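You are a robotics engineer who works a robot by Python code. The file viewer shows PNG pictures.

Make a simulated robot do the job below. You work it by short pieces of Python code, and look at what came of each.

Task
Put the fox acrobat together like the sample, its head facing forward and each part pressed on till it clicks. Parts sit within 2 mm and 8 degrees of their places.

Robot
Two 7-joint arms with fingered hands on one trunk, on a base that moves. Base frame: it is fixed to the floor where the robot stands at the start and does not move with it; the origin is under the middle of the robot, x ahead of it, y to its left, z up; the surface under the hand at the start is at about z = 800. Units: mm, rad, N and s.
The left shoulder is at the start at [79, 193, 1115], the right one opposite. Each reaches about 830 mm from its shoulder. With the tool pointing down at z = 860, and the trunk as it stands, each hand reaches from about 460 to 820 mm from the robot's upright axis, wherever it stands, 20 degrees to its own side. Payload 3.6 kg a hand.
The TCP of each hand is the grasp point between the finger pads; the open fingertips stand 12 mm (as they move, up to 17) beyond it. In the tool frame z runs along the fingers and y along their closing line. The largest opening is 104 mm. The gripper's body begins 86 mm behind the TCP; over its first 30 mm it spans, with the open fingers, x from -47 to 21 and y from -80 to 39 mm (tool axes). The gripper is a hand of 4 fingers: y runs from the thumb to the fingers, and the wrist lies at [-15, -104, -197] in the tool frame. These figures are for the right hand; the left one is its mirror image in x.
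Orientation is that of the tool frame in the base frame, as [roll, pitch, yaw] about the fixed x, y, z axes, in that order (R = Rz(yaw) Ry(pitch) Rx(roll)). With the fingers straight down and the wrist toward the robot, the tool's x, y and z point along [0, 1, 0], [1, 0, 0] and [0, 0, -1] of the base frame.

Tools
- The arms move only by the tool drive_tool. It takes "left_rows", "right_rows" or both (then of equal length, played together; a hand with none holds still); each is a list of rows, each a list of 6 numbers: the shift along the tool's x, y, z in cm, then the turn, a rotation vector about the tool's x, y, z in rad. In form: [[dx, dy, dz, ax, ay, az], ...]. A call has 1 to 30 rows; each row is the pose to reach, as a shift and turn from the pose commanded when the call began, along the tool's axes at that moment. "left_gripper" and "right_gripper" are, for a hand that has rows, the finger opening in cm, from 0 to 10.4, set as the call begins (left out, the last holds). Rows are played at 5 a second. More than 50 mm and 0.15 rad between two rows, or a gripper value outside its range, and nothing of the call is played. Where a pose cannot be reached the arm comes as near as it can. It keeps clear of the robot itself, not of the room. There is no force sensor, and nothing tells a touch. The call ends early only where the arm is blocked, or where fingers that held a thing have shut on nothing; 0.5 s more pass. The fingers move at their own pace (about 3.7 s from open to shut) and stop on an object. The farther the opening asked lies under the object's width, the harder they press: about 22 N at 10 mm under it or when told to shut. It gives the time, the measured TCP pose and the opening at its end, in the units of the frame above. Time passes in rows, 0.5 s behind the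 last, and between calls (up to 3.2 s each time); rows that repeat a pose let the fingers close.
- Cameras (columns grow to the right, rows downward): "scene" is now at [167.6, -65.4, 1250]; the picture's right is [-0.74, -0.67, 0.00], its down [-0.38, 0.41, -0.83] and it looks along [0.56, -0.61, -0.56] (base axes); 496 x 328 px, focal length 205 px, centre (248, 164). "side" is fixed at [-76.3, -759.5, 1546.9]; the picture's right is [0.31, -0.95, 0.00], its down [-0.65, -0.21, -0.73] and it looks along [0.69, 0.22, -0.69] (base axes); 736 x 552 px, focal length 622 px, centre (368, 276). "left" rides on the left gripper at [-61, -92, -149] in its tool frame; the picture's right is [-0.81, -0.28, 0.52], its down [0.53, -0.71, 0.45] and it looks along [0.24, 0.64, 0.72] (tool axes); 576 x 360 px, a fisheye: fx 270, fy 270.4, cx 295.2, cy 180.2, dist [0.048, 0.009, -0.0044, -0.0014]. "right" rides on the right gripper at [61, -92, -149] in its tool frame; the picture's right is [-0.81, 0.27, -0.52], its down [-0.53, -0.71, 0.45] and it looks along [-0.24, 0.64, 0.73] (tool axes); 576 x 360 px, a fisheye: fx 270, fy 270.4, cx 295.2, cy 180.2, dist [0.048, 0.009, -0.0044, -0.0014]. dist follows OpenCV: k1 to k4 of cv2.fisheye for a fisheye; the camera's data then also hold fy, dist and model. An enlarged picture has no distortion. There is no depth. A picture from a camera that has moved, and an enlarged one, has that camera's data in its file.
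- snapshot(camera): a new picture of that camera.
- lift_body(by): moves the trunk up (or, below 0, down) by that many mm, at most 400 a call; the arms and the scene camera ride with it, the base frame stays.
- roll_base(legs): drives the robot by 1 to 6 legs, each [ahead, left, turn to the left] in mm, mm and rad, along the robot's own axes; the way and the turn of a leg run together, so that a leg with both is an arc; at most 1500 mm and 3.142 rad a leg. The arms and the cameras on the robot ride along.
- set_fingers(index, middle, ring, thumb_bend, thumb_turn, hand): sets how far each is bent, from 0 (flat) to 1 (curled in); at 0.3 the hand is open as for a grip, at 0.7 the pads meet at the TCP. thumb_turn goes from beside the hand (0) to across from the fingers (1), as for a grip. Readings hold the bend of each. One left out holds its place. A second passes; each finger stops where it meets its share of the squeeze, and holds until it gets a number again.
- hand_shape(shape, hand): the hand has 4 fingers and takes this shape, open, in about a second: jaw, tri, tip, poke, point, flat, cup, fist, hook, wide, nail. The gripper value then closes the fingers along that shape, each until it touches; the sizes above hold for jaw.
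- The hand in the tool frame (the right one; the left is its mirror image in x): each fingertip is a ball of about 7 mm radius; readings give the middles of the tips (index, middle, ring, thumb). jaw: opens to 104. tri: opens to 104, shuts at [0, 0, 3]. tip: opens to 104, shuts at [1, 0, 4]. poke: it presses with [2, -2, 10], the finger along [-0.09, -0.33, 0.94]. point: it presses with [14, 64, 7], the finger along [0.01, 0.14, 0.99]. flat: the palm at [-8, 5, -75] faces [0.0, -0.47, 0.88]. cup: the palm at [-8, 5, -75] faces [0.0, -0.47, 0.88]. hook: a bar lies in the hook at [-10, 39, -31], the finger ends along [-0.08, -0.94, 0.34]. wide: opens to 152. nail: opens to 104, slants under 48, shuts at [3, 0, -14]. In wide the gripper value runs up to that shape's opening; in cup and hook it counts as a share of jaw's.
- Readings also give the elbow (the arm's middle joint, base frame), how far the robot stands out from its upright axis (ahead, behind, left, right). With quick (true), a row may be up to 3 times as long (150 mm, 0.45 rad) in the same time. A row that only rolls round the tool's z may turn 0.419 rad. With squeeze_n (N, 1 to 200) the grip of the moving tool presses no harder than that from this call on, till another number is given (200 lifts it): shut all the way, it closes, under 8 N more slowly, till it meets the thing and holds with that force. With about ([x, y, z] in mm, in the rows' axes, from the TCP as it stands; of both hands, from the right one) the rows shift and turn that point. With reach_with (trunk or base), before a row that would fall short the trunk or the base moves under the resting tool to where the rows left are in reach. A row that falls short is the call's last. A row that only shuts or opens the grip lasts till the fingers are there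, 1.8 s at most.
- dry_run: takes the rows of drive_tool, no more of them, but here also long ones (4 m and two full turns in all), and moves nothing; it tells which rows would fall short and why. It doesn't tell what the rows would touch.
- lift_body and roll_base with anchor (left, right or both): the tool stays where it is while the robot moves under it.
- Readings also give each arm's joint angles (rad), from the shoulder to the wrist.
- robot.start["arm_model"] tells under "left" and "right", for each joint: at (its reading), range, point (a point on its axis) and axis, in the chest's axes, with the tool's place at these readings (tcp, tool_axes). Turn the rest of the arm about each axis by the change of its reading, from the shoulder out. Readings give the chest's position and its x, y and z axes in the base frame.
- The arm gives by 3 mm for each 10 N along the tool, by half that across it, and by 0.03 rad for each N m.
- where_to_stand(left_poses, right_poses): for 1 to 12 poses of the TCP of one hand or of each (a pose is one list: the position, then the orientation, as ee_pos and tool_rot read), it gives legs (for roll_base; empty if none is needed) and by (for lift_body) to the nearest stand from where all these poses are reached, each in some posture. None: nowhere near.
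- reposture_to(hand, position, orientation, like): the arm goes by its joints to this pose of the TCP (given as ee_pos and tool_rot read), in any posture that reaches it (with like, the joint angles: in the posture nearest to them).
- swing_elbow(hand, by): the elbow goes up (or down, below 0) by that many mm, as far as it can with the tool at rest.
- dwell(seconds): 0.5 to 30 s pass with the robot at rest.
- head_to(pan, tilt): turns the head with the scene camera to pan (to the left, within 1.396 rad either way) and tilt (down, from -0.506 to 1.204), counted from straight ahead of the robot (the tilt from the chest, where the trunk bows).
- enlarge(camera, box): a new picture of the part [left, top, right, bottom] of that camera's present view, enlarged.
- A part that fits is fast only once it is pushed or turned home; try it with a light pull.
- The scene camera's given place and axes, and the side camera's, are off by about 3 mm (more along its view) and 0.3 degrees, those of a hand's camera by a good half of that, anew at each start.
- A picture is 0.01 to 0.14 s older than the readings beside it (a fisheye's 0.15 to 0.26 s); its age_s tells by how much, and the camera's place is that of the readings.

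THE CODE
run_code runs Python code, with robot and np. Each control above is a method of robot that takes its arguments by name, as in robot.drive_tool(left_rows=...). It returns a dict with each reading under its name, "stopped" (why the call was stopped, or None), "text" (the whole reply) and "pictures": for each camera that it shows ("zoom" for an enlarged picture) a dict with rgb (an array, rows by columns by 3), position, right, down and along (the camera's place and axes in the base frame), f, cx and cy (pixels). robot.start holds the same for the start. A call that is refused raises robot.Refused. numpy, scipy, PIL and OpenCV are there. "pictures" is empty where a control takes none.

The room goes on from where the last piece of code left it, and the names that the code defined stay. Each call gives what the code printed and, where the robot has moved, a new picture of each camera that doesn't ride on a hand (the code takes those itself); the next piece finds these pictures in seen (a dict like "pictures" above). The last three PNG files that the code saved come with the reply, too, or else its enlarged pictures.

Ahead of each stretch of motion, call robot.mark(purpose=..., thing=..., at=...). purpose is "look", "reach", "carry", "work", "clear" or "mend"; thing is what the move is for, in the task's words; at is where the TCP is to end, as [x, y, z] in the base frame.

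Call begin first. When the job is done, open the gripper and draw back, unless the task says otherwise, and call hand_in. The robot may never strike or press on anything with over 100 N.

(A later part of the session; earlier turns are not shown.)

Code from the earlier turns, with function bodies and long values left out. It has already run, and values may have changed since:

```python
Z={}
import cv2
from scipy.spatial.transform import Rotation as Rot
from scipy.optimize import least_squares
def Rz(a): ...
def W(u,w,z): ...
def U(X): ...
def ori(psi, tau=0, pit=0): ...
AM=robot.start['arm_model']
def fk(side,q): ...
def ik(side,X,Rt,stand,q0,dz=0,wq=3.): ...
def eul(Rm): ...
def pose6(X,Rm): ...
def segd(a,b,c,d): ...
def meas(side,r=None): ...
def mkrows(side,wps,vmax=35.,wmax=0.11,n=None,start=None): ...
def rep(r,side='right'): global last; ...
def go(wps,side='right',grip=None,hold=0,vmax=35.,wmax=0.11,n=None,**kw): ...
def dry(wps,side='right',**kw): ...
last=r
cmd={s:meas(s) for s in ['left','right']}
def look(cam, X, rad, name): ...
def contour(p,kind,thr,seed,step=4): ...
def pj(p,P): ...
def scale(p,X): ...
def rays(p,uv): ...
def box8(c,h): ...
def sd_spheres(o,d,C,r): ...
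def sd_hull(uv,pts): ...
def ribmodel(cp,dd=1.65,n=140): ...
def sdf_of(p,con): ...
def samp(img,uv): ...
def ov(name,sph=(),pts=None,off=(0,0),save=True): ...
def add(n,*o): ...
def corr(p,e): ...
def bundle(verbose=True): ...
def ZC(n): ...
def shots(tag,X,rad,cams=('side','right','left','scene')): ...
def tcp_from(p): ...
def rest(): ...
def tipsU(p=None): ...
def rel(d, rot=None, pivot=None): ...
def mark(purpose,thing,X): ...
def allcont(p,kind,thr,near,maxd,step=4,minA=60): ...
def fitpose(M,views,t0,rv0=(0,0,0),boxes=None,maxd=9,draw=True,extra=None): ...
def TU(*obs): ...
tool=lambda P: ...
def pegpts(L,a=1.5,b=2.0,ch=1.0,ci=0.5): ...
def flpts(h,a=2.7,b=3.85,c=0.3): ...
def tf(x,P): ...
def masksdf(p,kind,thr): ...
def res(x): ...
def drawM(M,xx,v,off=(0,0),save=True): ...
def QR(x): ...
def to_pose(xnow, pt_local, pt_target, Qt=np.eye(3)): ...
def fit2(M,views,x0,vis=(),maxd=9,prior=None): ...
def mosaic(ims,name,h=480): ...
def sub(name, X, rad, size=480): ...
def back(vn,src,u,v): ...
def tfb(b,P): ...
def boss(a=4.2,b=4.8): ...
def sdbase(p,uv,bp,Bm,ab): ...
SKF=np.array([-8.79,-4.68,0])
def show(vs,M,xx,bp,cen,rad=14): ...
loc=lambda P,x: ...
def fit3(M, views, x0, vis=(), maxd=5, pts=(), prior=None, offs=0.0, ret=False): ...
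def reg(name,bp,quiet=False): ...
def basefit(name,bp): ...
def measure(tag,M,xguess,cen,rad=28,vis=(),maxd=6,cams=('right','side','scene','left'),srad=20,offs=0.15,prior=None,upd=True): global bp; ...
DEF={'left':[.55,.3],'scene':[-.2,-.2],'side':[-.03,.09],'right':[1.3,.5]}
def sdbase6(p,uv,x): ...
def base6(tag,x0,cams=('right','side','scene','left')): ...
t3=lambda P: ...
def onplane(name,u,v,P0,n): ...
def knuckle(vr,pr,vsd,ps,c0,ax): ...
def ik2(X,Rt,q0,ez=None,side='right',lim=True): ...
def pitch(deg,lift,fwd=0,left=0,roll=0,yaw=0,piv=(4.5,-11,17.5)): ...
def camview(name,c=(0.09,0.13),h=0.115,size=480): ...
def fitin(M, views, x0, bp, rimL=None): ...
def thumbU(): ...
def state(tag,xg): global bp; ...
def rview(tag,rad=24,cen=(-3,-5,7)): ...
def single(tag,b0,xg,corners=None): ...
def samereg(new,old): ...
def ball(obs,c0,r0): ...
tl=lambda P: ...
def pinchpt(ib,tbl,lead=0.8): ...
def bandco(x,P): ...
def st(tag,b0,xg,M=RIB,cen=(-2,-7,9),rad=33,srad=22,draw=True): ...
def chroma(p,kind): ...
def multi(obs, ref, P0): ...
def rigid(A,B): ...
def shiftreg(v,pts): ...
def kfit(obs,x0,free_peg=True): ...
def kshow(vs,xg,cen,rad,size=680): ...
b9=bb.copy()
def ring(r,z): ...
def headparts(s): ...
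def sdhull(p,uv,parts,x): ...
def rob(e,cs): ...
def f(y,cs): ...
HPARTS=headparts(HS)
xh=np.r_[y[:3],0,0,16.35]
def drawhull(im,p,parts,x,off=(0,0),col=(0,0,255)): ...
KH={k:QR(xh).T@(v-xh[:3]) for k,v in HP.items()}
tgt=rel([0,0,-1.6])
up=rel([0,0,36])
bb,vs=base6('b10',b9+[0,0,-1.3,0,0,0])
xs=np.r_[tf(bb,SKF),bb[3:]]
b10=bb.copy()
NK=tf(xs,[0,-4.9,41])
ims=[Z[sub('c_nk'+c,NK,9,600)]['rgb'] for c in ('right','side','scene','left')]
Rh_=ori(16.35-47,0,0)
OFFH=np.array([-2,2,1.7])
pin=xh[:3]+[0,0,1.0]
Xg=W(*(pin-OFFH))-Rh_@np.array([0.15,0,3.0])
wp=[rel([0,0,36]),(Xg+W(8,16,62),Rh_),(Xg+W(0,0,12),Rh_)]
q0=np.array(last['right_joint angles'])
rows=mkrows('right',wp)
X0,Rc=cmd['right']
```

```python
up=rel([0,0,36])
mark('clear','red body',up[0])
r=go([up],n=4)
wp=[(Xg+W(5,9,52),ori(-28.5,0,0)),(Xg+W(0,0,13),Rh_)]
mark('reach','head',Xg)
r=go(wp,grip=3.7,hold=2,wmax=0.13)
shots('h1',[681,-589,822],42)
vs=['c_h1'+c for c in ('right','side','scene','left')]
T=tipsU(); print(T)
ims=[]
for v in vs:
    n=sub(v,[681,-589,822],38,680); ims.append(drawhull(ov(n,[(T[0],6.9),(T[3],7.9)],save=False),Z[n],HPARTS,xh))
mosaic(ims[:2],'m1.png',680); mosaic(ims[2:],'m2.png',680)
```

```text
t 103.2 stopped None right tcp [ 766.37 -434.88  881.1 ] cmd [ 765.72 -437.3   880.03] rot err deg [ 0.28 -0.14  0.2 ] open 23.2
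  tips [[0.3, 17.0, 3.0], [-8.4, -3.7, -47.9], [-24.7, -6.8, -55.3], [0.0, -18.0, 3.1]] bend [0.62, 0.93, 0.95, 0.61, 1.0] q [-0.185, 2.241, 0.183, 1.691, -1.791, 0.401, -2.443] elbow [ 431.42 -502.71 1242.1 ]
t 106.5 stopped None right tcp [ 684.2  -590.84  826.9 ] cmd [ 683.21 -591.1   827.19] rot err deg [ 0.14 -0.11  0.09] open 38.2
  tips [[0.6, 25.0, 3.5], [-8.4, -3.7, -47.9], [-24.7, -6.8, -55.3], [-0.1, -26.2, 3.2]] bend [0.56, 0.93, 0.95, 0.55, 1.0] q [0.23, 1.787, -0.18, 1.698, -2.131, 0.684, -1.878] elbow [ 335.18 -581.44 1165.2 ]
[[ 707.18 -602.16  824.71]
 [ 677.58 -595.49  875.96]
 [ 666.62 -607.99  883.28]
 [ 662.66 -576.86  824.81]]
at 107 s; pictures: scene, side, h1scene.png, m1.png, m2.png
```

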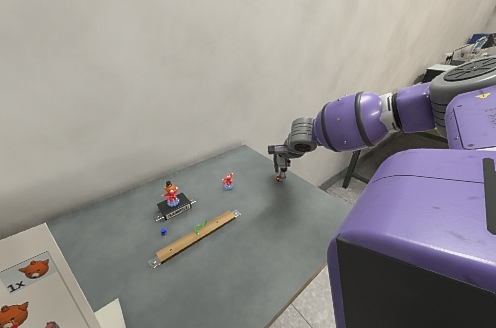

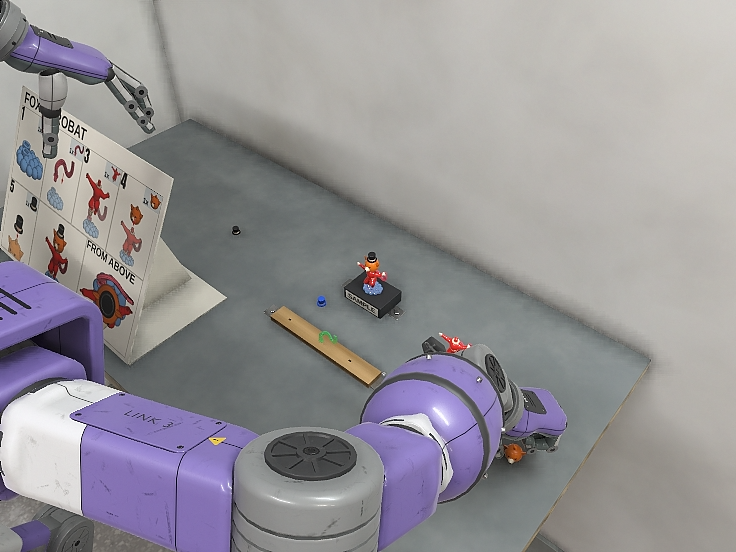

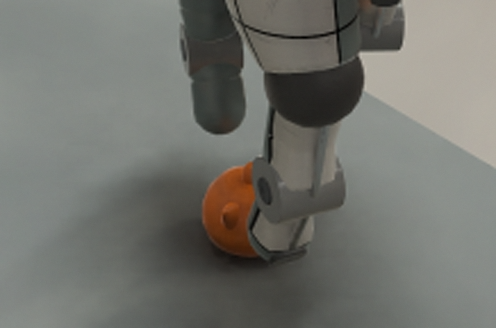

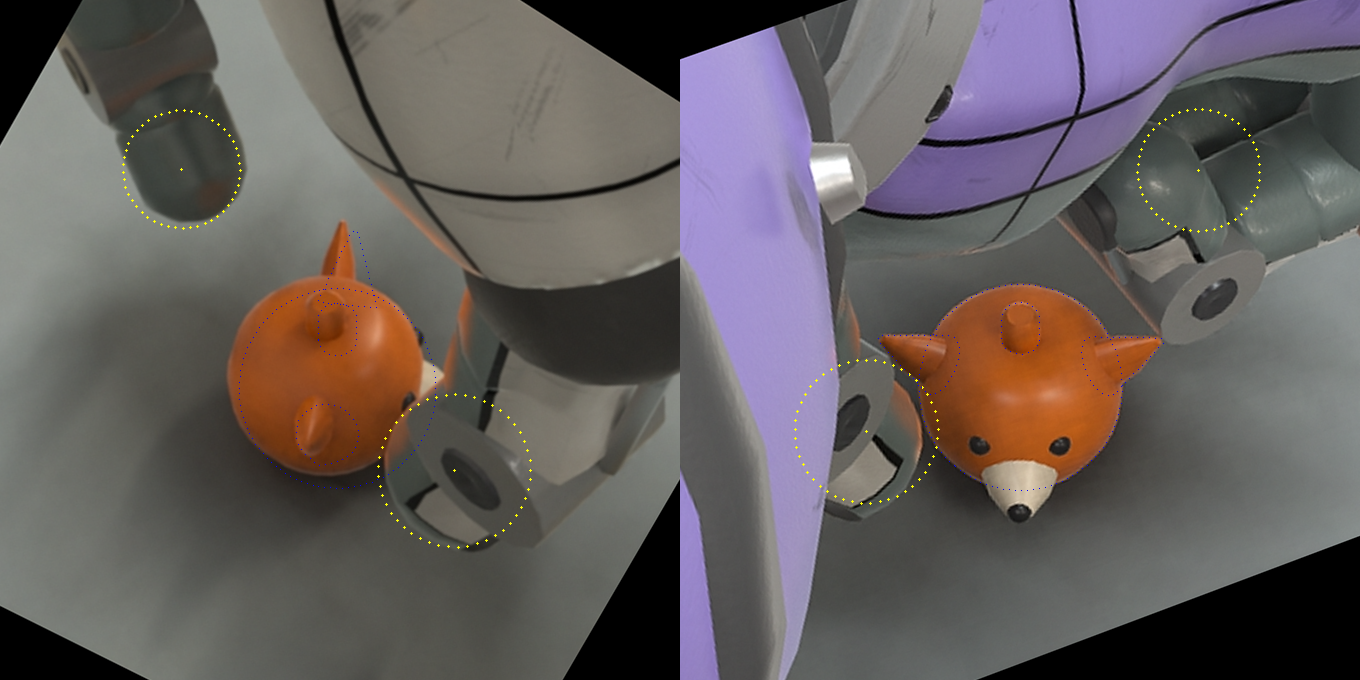

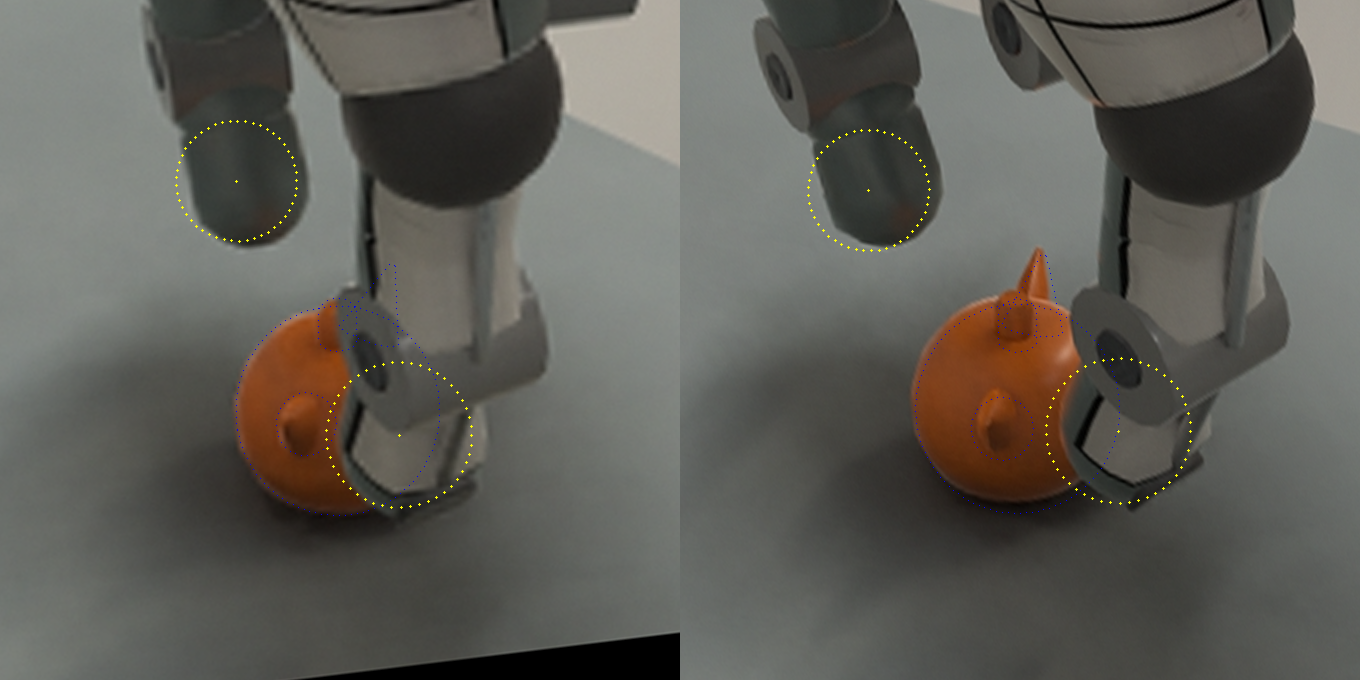

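```python
def regshift(v,kind,parts,x,thr=0.12,o0=(0,0)):
    p=Z[v]; sc=scale(p,x[:3]); C=allcont(p,kind,thr,np.atleast_2d(pj(p,x[:3])),22*sc,step=2); o=np.array(o0,float)
    for cs in (2,1,.5,.25): o=least_squares(lambda o:rob(sdhull(p,C+o*sc,parts,x),cs),o).x
    e=sdhull(p,C+o*sc,parts,x); print(v,o,len(C),(np.abs(e)<.25).mean().round(2))
    q=dict(p); q['cx']-=o[0]*sc; q['cy']-=o[1]*sc; Z['r'+v]=q; return 'r'+v
rv=[regshift('v_'+v,'orange',HPARTS,xh,o0=DEF[v[4:]]) for v in vs]
ib=ball({rv[0]:[(128,172),(140,200),(160,215),(190,221),(220,214),(238,192),(245,165)],
 rv[2]:[(190,190),(198,220),(220,241),(250,247),(280,240),(303,218),(309,190)],
 rv[3]:[(140,195),(152,222),(175,238),(205,245),(235,238),(255,218),(262,190)]},T[0],6.9)
tb_=ball({rv[0]:[(385,460),(392,490),(415,525),(450,545),(395,430)],rv[1]:[(242,435),(232,400),(235,475),(215,503),(190,512)],
 rv[2]:[(340,425),(343,460),(365,492),(490,440),(487,420)],rv[3]:[(381,420),(385,455),(408,490),(440,503),(388,395)]},T[3],7.9)
print(ib[:3]-T[0],tb_[:3]-T[3])
d=ib[:3]-tb_[:3]; print(d,np.linalg.norm(d),np.degrees(np.arctan2(d[1],d[0])))
pp=pinchpt(ib,tb_,0); print(pp,pp-xh[:3])
ims=[drawhull(ov(n,[(ib[:3],ib[3]),(tb_[:3],tb_[3])],save=False),Z[n],HPARTS,xh) for n in rv]
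mosaic(ims[:2],'m1.png',680); mosaic(ims[2:],'m2.png',680)
```

```text
v_c_h1right [1.43 1.36] 525 0.46
v_c_h1side [-0.01  0.06] 452 0.65
v_c_h1scene [ 0.19 -0.32] 271 0.62
v_c_h1left [0.53 0.81] 325 0.72
[ 704.6  -601.66  825.67    6.94] rms 0.12
[ 659.68 -575.95  826.41    8.14] rms 0.25
[-2.58  0.5   0.96] [-2.97  0.91  1.6 ]
[ 44.91 -25.71  -0.74] 51.756804501193415 -29.7931568218755
[ 682.57 -589.05  826.33] [ 1.28 -0.08 14.45]
at 107 s; pictures: m1.png, m2.png
```

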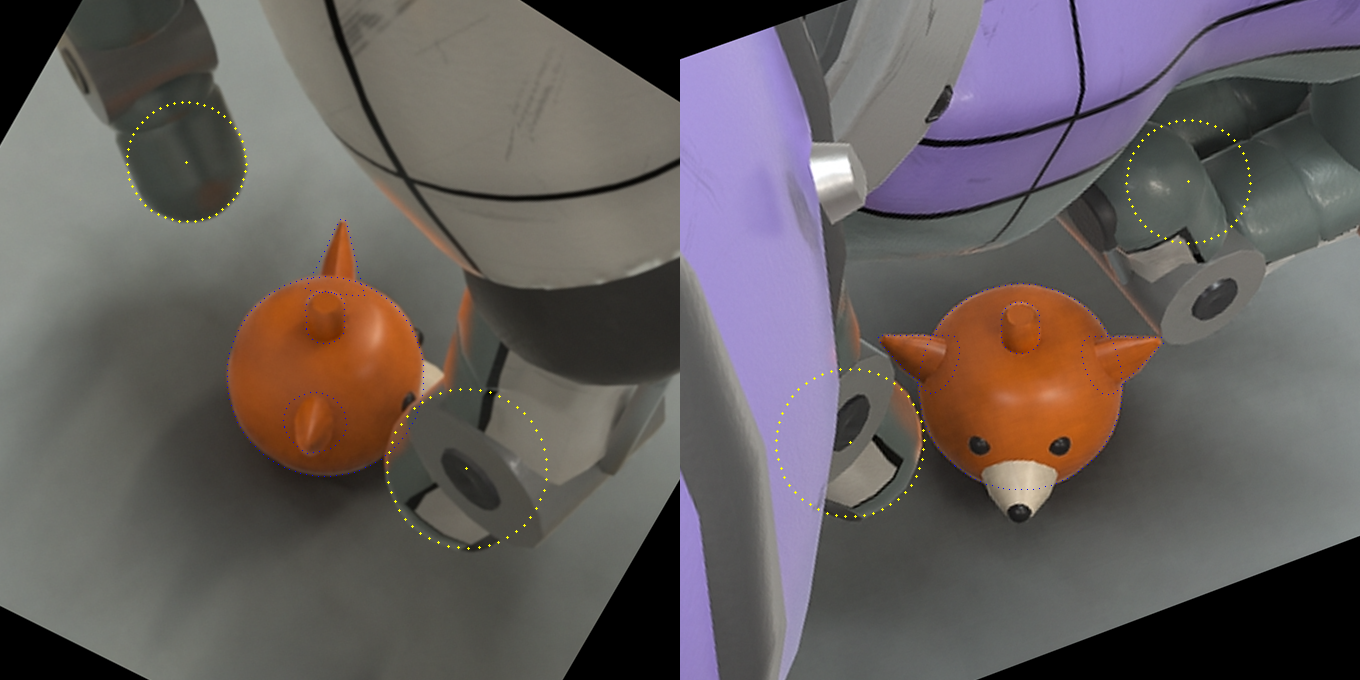

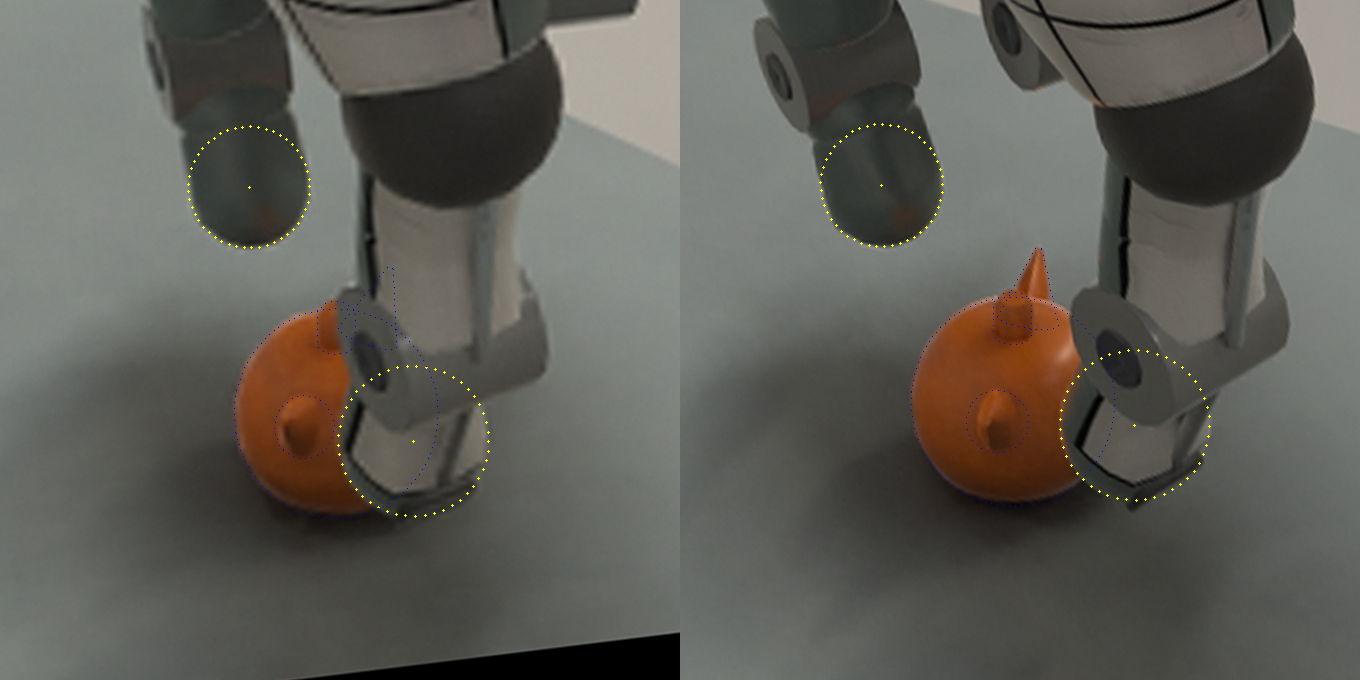

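```python
dlt=np.array([-1.6,0.25,-13.5])
tgt=rel(dlt)
mark('reach','head',tgt[0])
T0=T.copy()
r=go([tgt],grip=2.9,hold=2,n=4)
shots('h2',[681,-589,818],36)
vs=['c_h2'+c for c in ('right','side','scene','left')]
T=tipsU(); print(T,T-T0)
rv=[regshift(sub(v,[681,-589,816],30,680),'orange',HPARTS,xh,o0=DEF[v[4:]]) for v in vs]
ib2=ib[:3]+T[0]-T0[0]; tb2=tb_[:3]+T[3]-T0[3]
ims=[drawhull(ov(n,[(ib2,ib[3]),(tb2,tb_[3])],save=False),Z[n],HPARTS,xh) for n in rv]
mosaic(ims[:2],'m1.png',680); mosaic(ims[2:],'m2.png',680)
print(ib2-xh[:3],tb2-xh[:3])
```

```text
t 108.0 stopped None right tcp [ 682.6  -589.88  814.2 ] cmd [ 681.61 -590.85  813.69] rot err deg [ 0.18 -0.15  0.15] open 27.7
  tips [[-0.2, 20.8, 3.6], [-7.6, -3.7, -47.1], [-24.7, -6.4, -55.8], [0.8, -21.6, 3.1]] bend [0.58, 0.93, 0.95, 0.59, 1.0] q [0.171, 1.751, -0.127, 1.691, -2.175, 0.688, -1.868] elbow [ 334.4  -582.42 1154.1 ]
[[ 702.12 -600.83  811.45]
 [ 677.05 -595.01  862.08]
 [ 666.05 -608.43  870.69]
 [ 666.04 -578.53  811.9 ]] [[ -5.06   1.33 -13.26]
 [ -0.53   0.47 -13.88]
 [ -0.57  -0.44 -12.59]
 [  3.38  -1.67 -12.91]]
v_c_h2right [1.55 1.8 ] 828 0.39
v_c_h2side [-0.01 -0.01] 554 0.29
v_c_h2scene [ 0.19 -0.38] 336 0.54
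v_c_h2left [0.69 0.73] 473 0.54
[ 18.25 -11.36   0.52] [-18.22  11.35   1.61]
at 108 s; pictures: scene, side, h2scene.png, m1.png, m2.png
```

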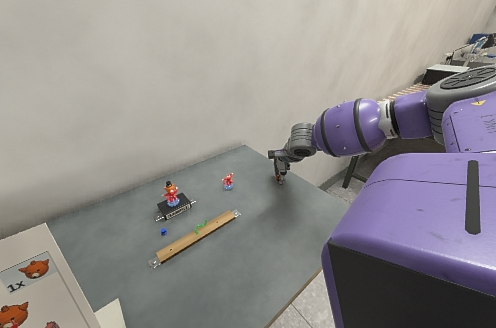

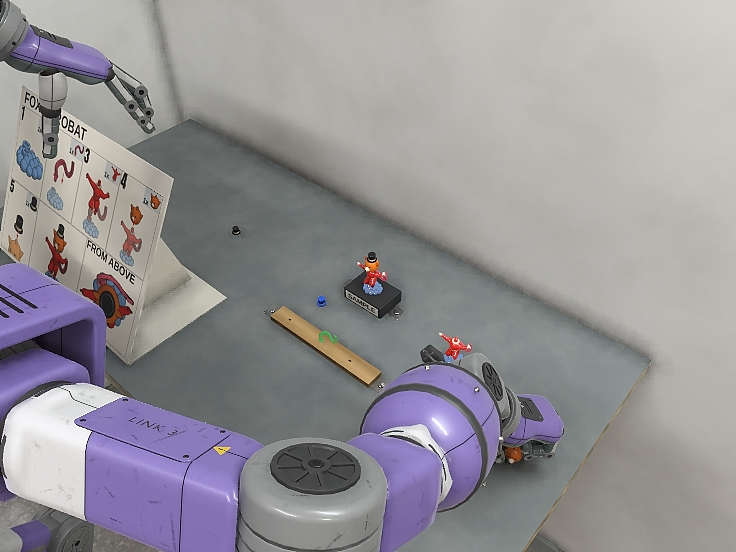

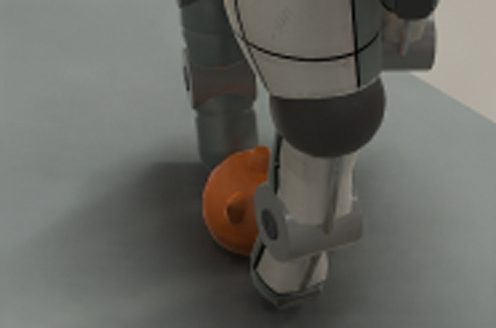

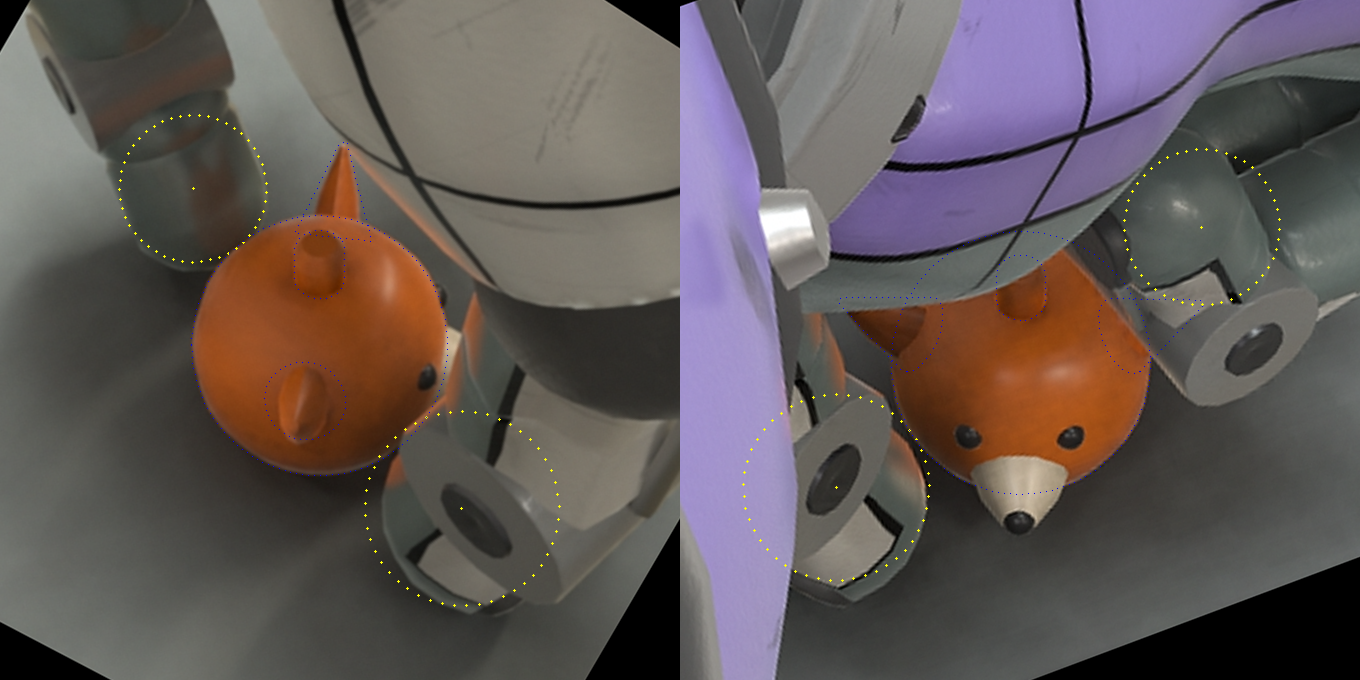

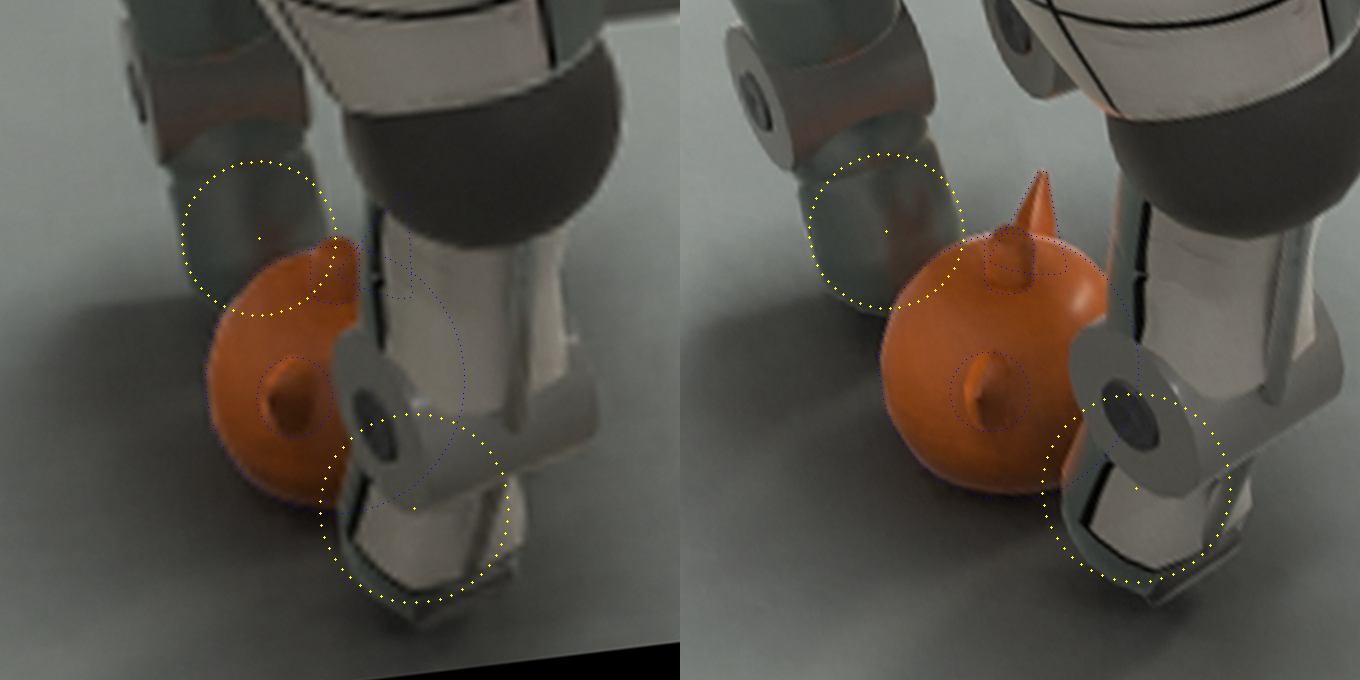

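```python
ib=ball({rv[0]:[(127,205),(140,245),(160,263),(188,271),(263,185),(258,225)],
 rv[2]:[(183,245),(192,280),(207,302),(335,232)],
 rv[3]:[(127,240),(140,280),(165,303),(195,314),(284,225)]},ib2,6.9)
tb_=ball({rv[0]:[(383,505),(390,545),(420,590),(462,612),(392,470)],rv[1]:[(246,500),(238,462),(238,550),(210,585),(175,600)],
 rv[2]:[(337,510),(342,555),(368,595),(526,520),(522,500)],rv[3]:[(381,478),(387,525),(415,572),(455,590),(390,445)]},tb2,7.9)
Rp=Rz(np.radians(-30.65)).T
print(Rp@(ib[:3]-xh[:3]),Rp@(tb_[:3]-xh[:3]))
```

```text
[ 699.35 -600.03  811.69    6.87] rms 0.21
[ 661.51 -577.97  812.84    8.22] rms 0.15
[21.17 -0.3  -0.19] [-22.62  -0.62   0.96]
at 108 s; pictures: none, as the robot has not moved
```

```python
tgt=rel([0.15,0.2,0.7])
mark('reach','head',tgt[0])
r=go([tgt],grip=0,n=1,hold=6,squeeze_n=7)
def headfit(tag,x0,cams=('right','side','scene','left'),wt={'left':1.5,'scene':4,'side':30,'right':.4},pre='c_',D=None,rad=26):
    D=D or DEF
    V={c:sub(pre+tag+c,x0[:3],rad,680) for c in cams}; C={}
    for c in cams:
        p=Z[V[c]]; C[c]=allcont(p,'orange',0.15,np.atleast_2d(pj(p,x0[:3])),21*scale(p,x0[:3]),step=3)
    w=np.repeat([wt[c] for c in cams],2); sc=340/rad
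    def f(y,cs,det=False):
        o=[]
        for i,c in enumerate(cams):
            if not len(C[c]): continue
            e=sdhull(Z[V[c]],C[c]+(np.array(D[c])+y[6+2*i:8+2*i])*sc,HPARTS,x0+y[:6]); o.append(rob(e,cs))
            if det: print('  ',c,len(e),(np.abs(e)<.25).mean().round(2))
        return np.r_[np.concatenate(o),w*y[6:],0.03*y[3:6]]
    y=np.zeros(6+2*len(cams))
    for cs in (1,.5,.25): y=least_squares(f,y,args=(cs,),max_nfev=25).x
    f(y,.25,True); x=x0+y[:6]; print('head',x,y[6:])
    out=[]
    for i,c in enumerate(cams):
        p=dict(Z[V[c]]); o=(np.array(D[c])+y[6+2*i:8+2*i])*sc; p['cx']-=o[0]; p['cy']-=o[1]; Z['h_'+tag+c]=p; out.append('h_'+tag+c)
    return x,out
def hshow(vs,x,extra=None):
    ims=[]
    for v in vs:
        im=drawhull(Z[v]['rgb'].copy(),Z[v],HPARTS,x)
        for q in pj(Z[v],tf(x,np.array(list(KH.values())))): cv2.circle(im,tuple(q.astype(int)),1,(0,255,0),-1)
        if extra is not None:
            for q in pj(Z[v],extra): cv2.circle(im,tuple(q.astype(int)),1,(0,255,255),-1)
        ims.append(im)
    mosaic(ims[:2],'m1.png',680)
    if len(ims)>2: mosaic(ims[2:],'m2.png',680)
shots('h3',[681,-589,816],34)
x3,hv=headfit('h3',xh)
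hshow(hv,x3)
```

```text
t 110.2 stopped None right tcp [ 683.47 -589.62  815.6 ] cmd [ 681.76 -590.65  814.39] rot err deg [ 0.18 -0.15  0.15] open 18.6
  tips [[0.0, 14.5, 4.1], [-7.7, -3.2, -58.1], [-24.5, -4.3, -65.0], [0.2, -18.3, 2.9]] bend [0.64, 1.0, 1.0, 0.62, 1.0] q [0.178, 1.754, -0.134, 1.691, -2.171, 0.688, -1.868] elbow [ 333.77 -585.06 1151.  ]
   right 440 0.39
   side 297 0.27
   scene 244 0.55
   left 315 0.61
head [ 680.59 -588.21  812.71    5.3    -5.02   19.41] [-0.89  0.25  0.   -0.    0.06 -0.02 -0.13  0.61]
at 110 s; pictures: scene, side, h3scene.png, m1.png, m2.png
```

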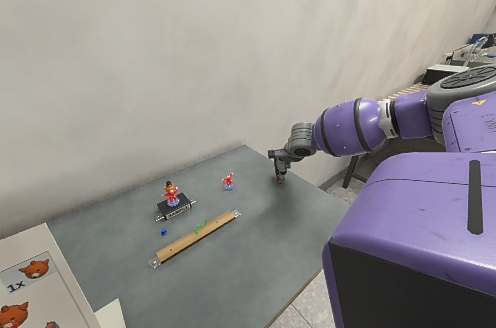

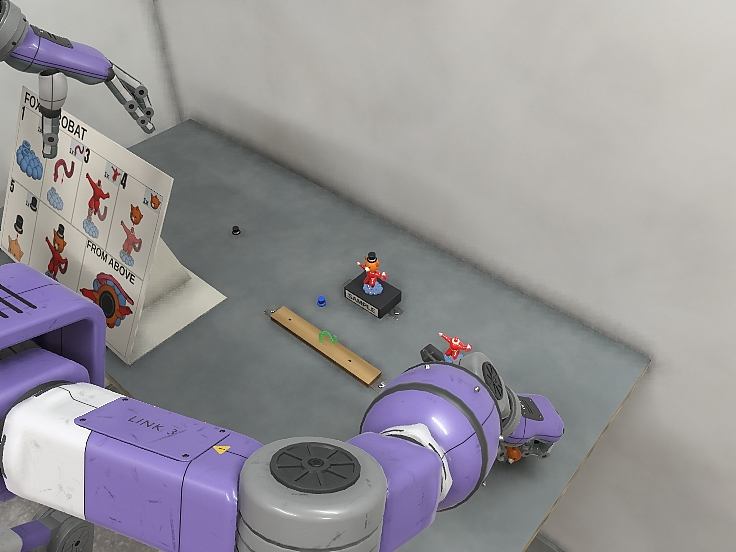

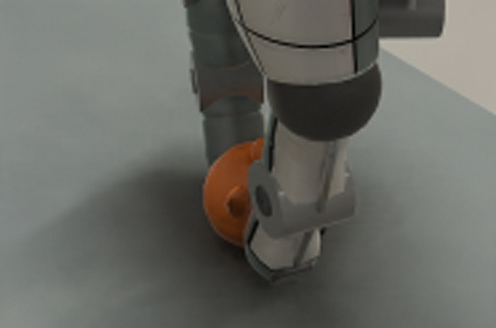

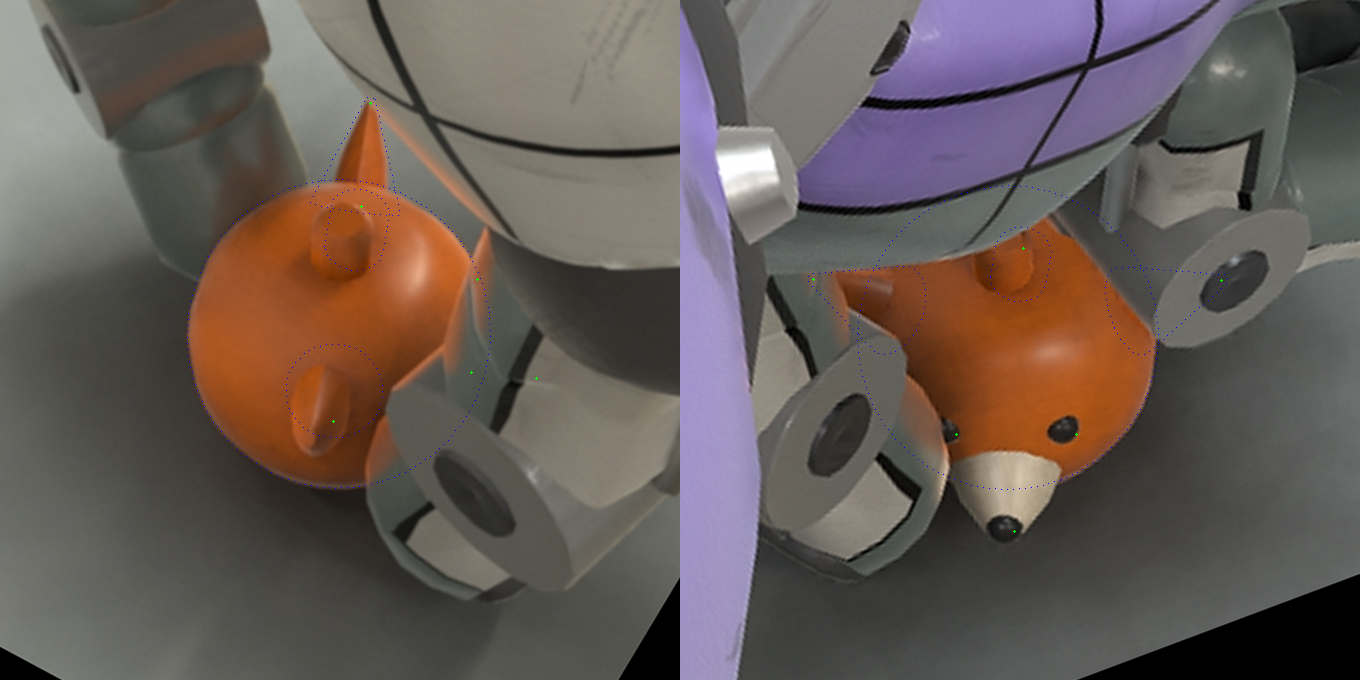

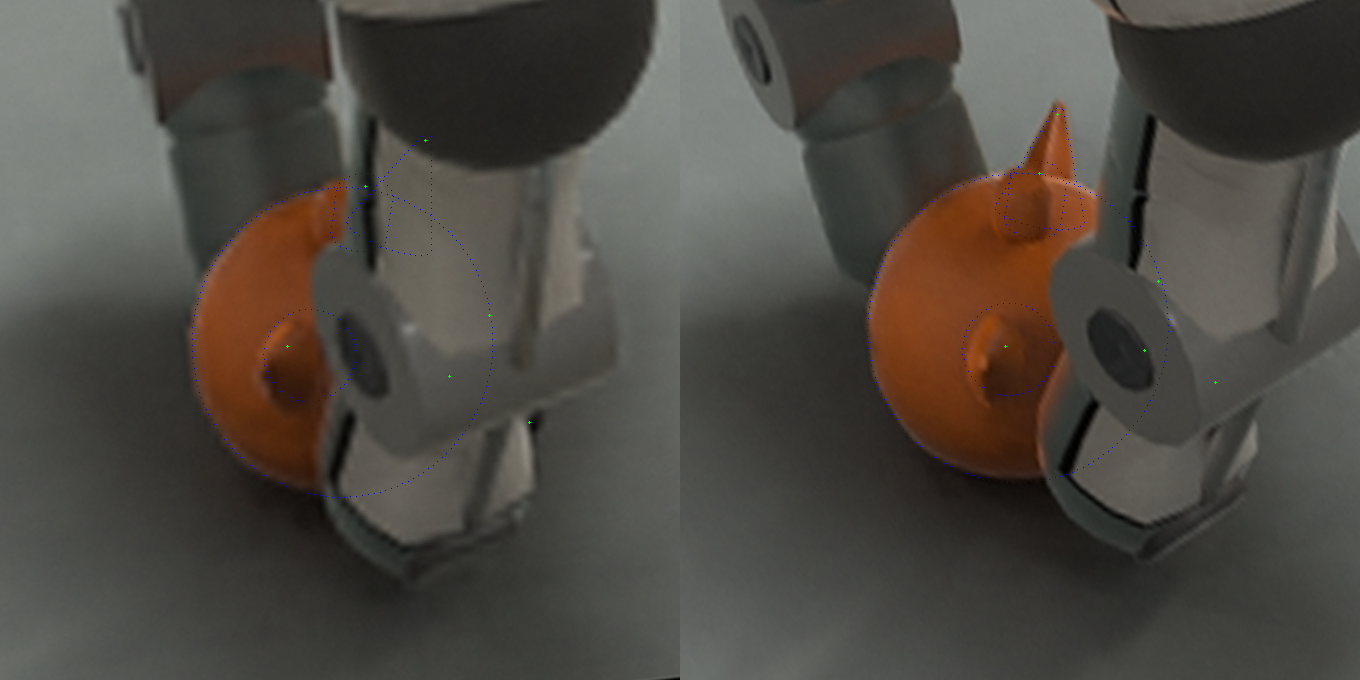

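```python
def headfit(tag,x0,kp={},cen=None,cams=('right','side','scene','left'),wt={'left':1.5,'scene':4,'side':30,'right':.4},pre='c_',D=None,rad=26,kw=3):
    D=D or DEF; cen=x0[:3] if cen is None else cen
    V={c:sub(pre+tag+c,cen,rad,680) for c in cams}; C={}
    for c in cams:
        p=Z[V[c]]; C[c]=allcont(p,'orange',0.15,np.atleast_2d(pj(p,x0[:3])),21*scale(p,x0[:3]),step=3)
    w=np.repeat([wt[c] for c in cams],2); sc=340/rad
    def f(y,cs,det=False):
        o=[]
        for i,c in enumerate(cams):
            off=(np.array(D[c])+y[6+2*i:8+2*i])*sc
            if len(C[c]):
                e=sdhull(Z[V[c]],C[c]+off,HPARTS,x0+y[:6]); o.append(rob(e,cs))
                if det: print('  ',c,len(e),(np.abs(e)<.25).mean().round(2))
            if c in kp:
                e=(np.atleast_2d(pj(Z[V[c]],tf(x0+y[:6],np.array([KH[k] for k in kp[c]]))))-np.array(list(kp[c].values()))-off)/sc; o.append(kw*e.ravel())
                if det: print('     ',dict(zip(kp[c],e.round(2).tolist())))
        return np.r_[np.concatenate(o),w*y[6:],0.01*y[3:6]]
    y=np.zeros(6+2*len(cams))
    for cs in (.5,.25): y=least_squares(f,y,args=(cs,),max_nfev=25).x
    f(y,.25,True); x=x0+y[:6]; print('head',x,y[6:],'axis',QR(x)[:,2])
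    out=[]
    for i,c in enumerate(cams):
        p=dict(Z[V[c]]); o=(np.array(D[c])+y[6+2*i:8+2*i])*sc; p['cx']-=o[0]; p['cy']-=o[1]; Z['h_'+tag+c]=p; out.append('h_'+tag+c)
    return x,out
kp={'right':dict(earL=(369,102),earR=(311,446),peg=(342,221)),'side':dict(eR=(265,430),eL=(383,429),nose=(324,529)),'scene':dict(earR=(265,378)),'left':dict(earL=(378,104),earR=(306,363))}
x3,hv=headfit('h3',xh,kp)
hshow(hv,x3)
```

```text
right 440 0.42
      {'earL': [-0.0, -0.22], 'earR': [0.02, -0.03], 'peg': [0.12, 0.1]}
   side 297 0.25
      {'eR': [-0.06, 0.04], 'eL': [0.12, -0.05], 'nose': [0.2, -0.08]}
   scene 244 0.43
      {'earR': [0.0, -0.56]}
   left 315 0.53
      {'earL': [-0.11, -0.0], 'earR': [-0.13, 0.45]}
head [ 680.43 -588.05  812.55   -1.48   -1.9    17.01] [-0.76  0.46  0.   -0.    0.08 -0.03 -0.06  0.94] axis [-0.04  0.02  1.  ]
at 110 s; pictures: m1.png, m2.png
```

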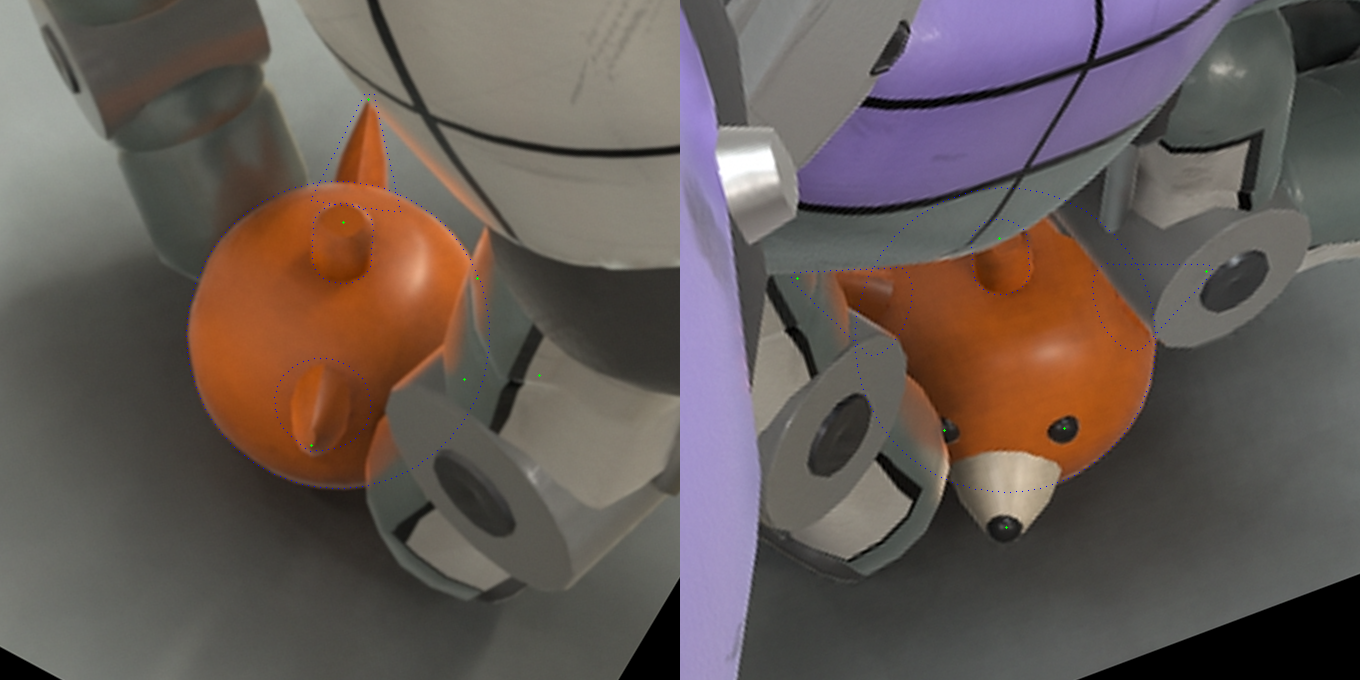

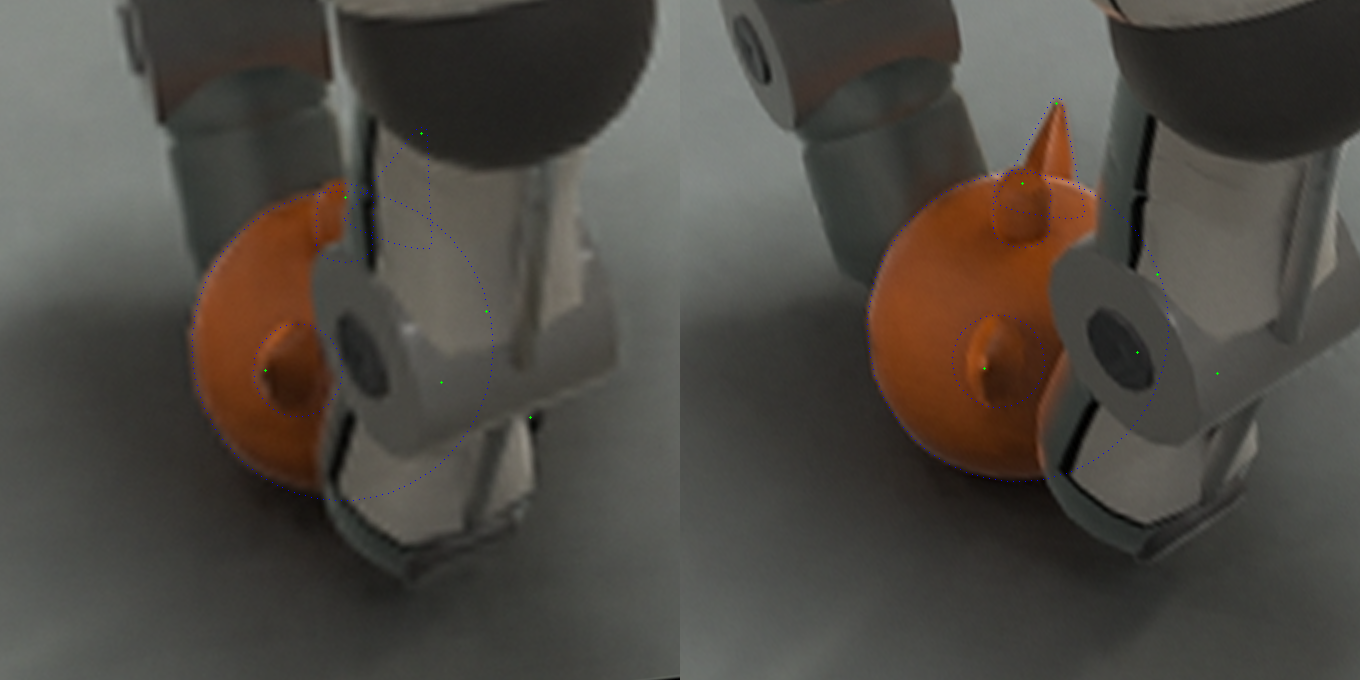

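```python
o10={'right':(-0.16,.65),'side':(0,0),'scene':(.05,.01),'left':(.23,.69)}
for c in o10:
    p=dict(Z['c_nk'+c]); o=(np.array(DEF[c])+o10[c])*scale(p,NK); p['cx']-=o[0]; p['cy']-=o[1]; Z['r_nk'+c]=p; sub('r_nk'+c,NK,9,600)
def neckparts(a=2.1,ch=.45):
    sq=lambda a,ch,z:np.array([[sx*(a-c1),sy*(a-c2),z] for sx in (1,-1) for sy in (1,-1) for c1,c2 in ((0,ch),(ch,0))])
    return [np.vstack([sq(a,ch,0),sq(a,ch,5.6),sq(a-.5,ch,6.2)]),np.vstack([ring(5.1,0),ring(5.4,-1.1)])]
xn=np.r_[tf(xs,[0,-4.9,37.37]),0,0,b10[5]]
ims=[drawhull(Z['v_r_nk'+c]['rgb'].copy(),Z['v_r_nk'+c],neckparts(),xn,col=(0,255,255)) for c in o10]
mosaic(ims[:2],'m1.png',600); mosaic(ims[2:],'m2.png',600); print(xn)
```

```text
[ 763.58 -435.06  848.78    0.      0.     -0.79]
at 110 s; pictures: m1.png, m2.png
```

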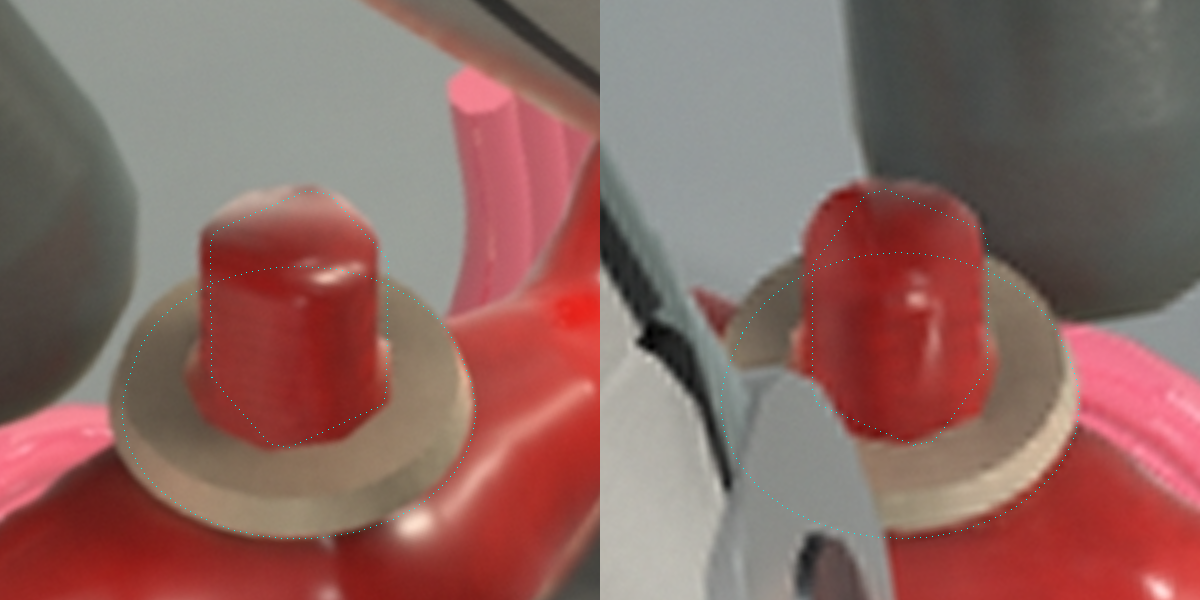

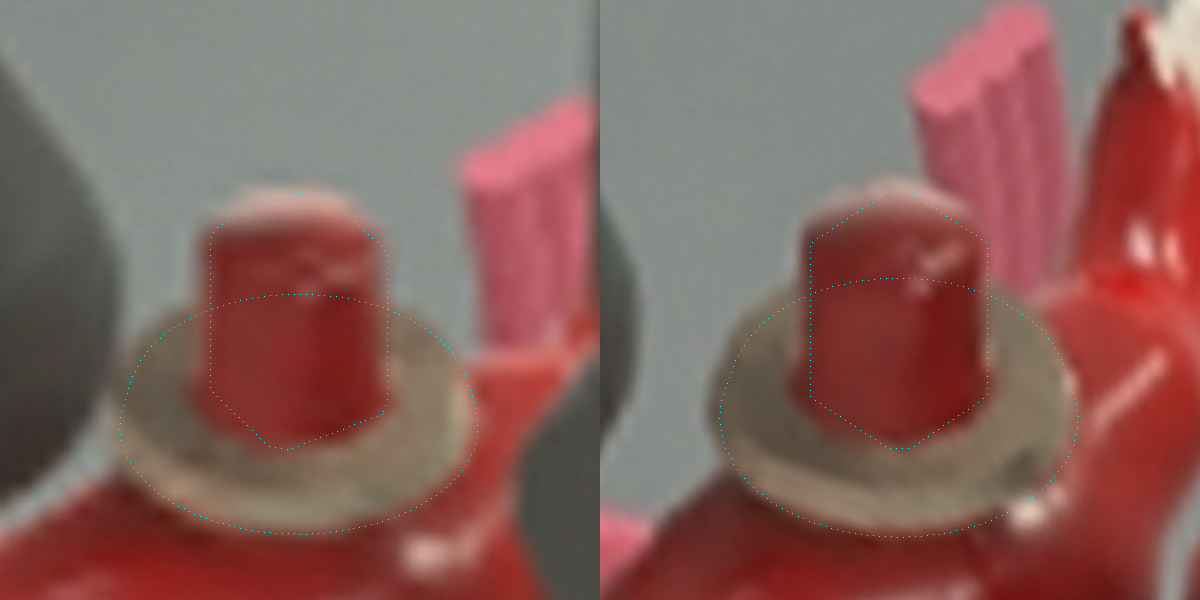

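```python
xn[:3]+=[0.11,0.23,0.15]
NKL=QR(b10).T@(xn[:3]-b10[:3])
Qt=Rz(np.radians(-0.8))
hov=xn[:3]+[0,0,6.3+9.9+5]
tgt=to_pose(x3,[0,0,0],hov,Qt)
X0,Rc=cmd['right']
rv_=Rot.from_matrix(tgt[1]@Rc.T).as_rotvec(); Ri=lambda s:Rot.from_rotvec(s*rv_).as_matrix()@Rc
wp=[(X0+W(3,6,40),Ri(.1)),(tgt[0]+W(-8,-15,20),Ri(.93)),tgt]
dry(wp,vmax=25)
mark('carry','head',tgt[0]+W(0,0,-11.3))
r=go(wp,hold=2,vmax=25)
shots('h4',[766,-432,842],50)
bb,vs=base6('h4',b10)
ims=[Z[sub(v,[765,-433,843],45,680)]['rgb'] for v in vs]
mosaic(ims[:2],'m1.png',680); mosaic(ims[2:],'m2.png',680)
```

```text
23 rows: every row is in reach
right fingertips at the last pose, as now bent (base frame): [[543.0, -711.0, 867.0], [530.0, -699.0, 931.0], [514.0, -703.0, 938.0], [532.0, -679.0, 870.0]]
t 115.5 stopped None right tcp [ 764.85 -436.17  871.6 ] cmd [ 764.32 -438.3   871.81] rot err deg [-0.04 -0.33  0.26] open 18.6
  tips [[0.0, 14.5, 4.1], [-8.1, -2.8, -58.8], [-24.6, -3.9, -65.6], [0.2, -18.3, 2.9]] bend [0.64, 1.0, 1.0, 0.62, 1.0] q [-0.347, 2.344, 0.374, 1.637, -1.817, 0.948, -1.314] elbow [ 468.77 -472.75 1232.2 ]
   right 355 0.42
   side 259 0.76
   scene 164 0.56
   left 220 0.6
base6 [ 772.82 -425.55  811.6     0.26   -0.24   -0.88    0.52    1.25    0.     -0.      0.06    0.04    0.27    0.61]
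at 116 s; pictures: scene, side, h4scene.png, m1.png, m2.png
```

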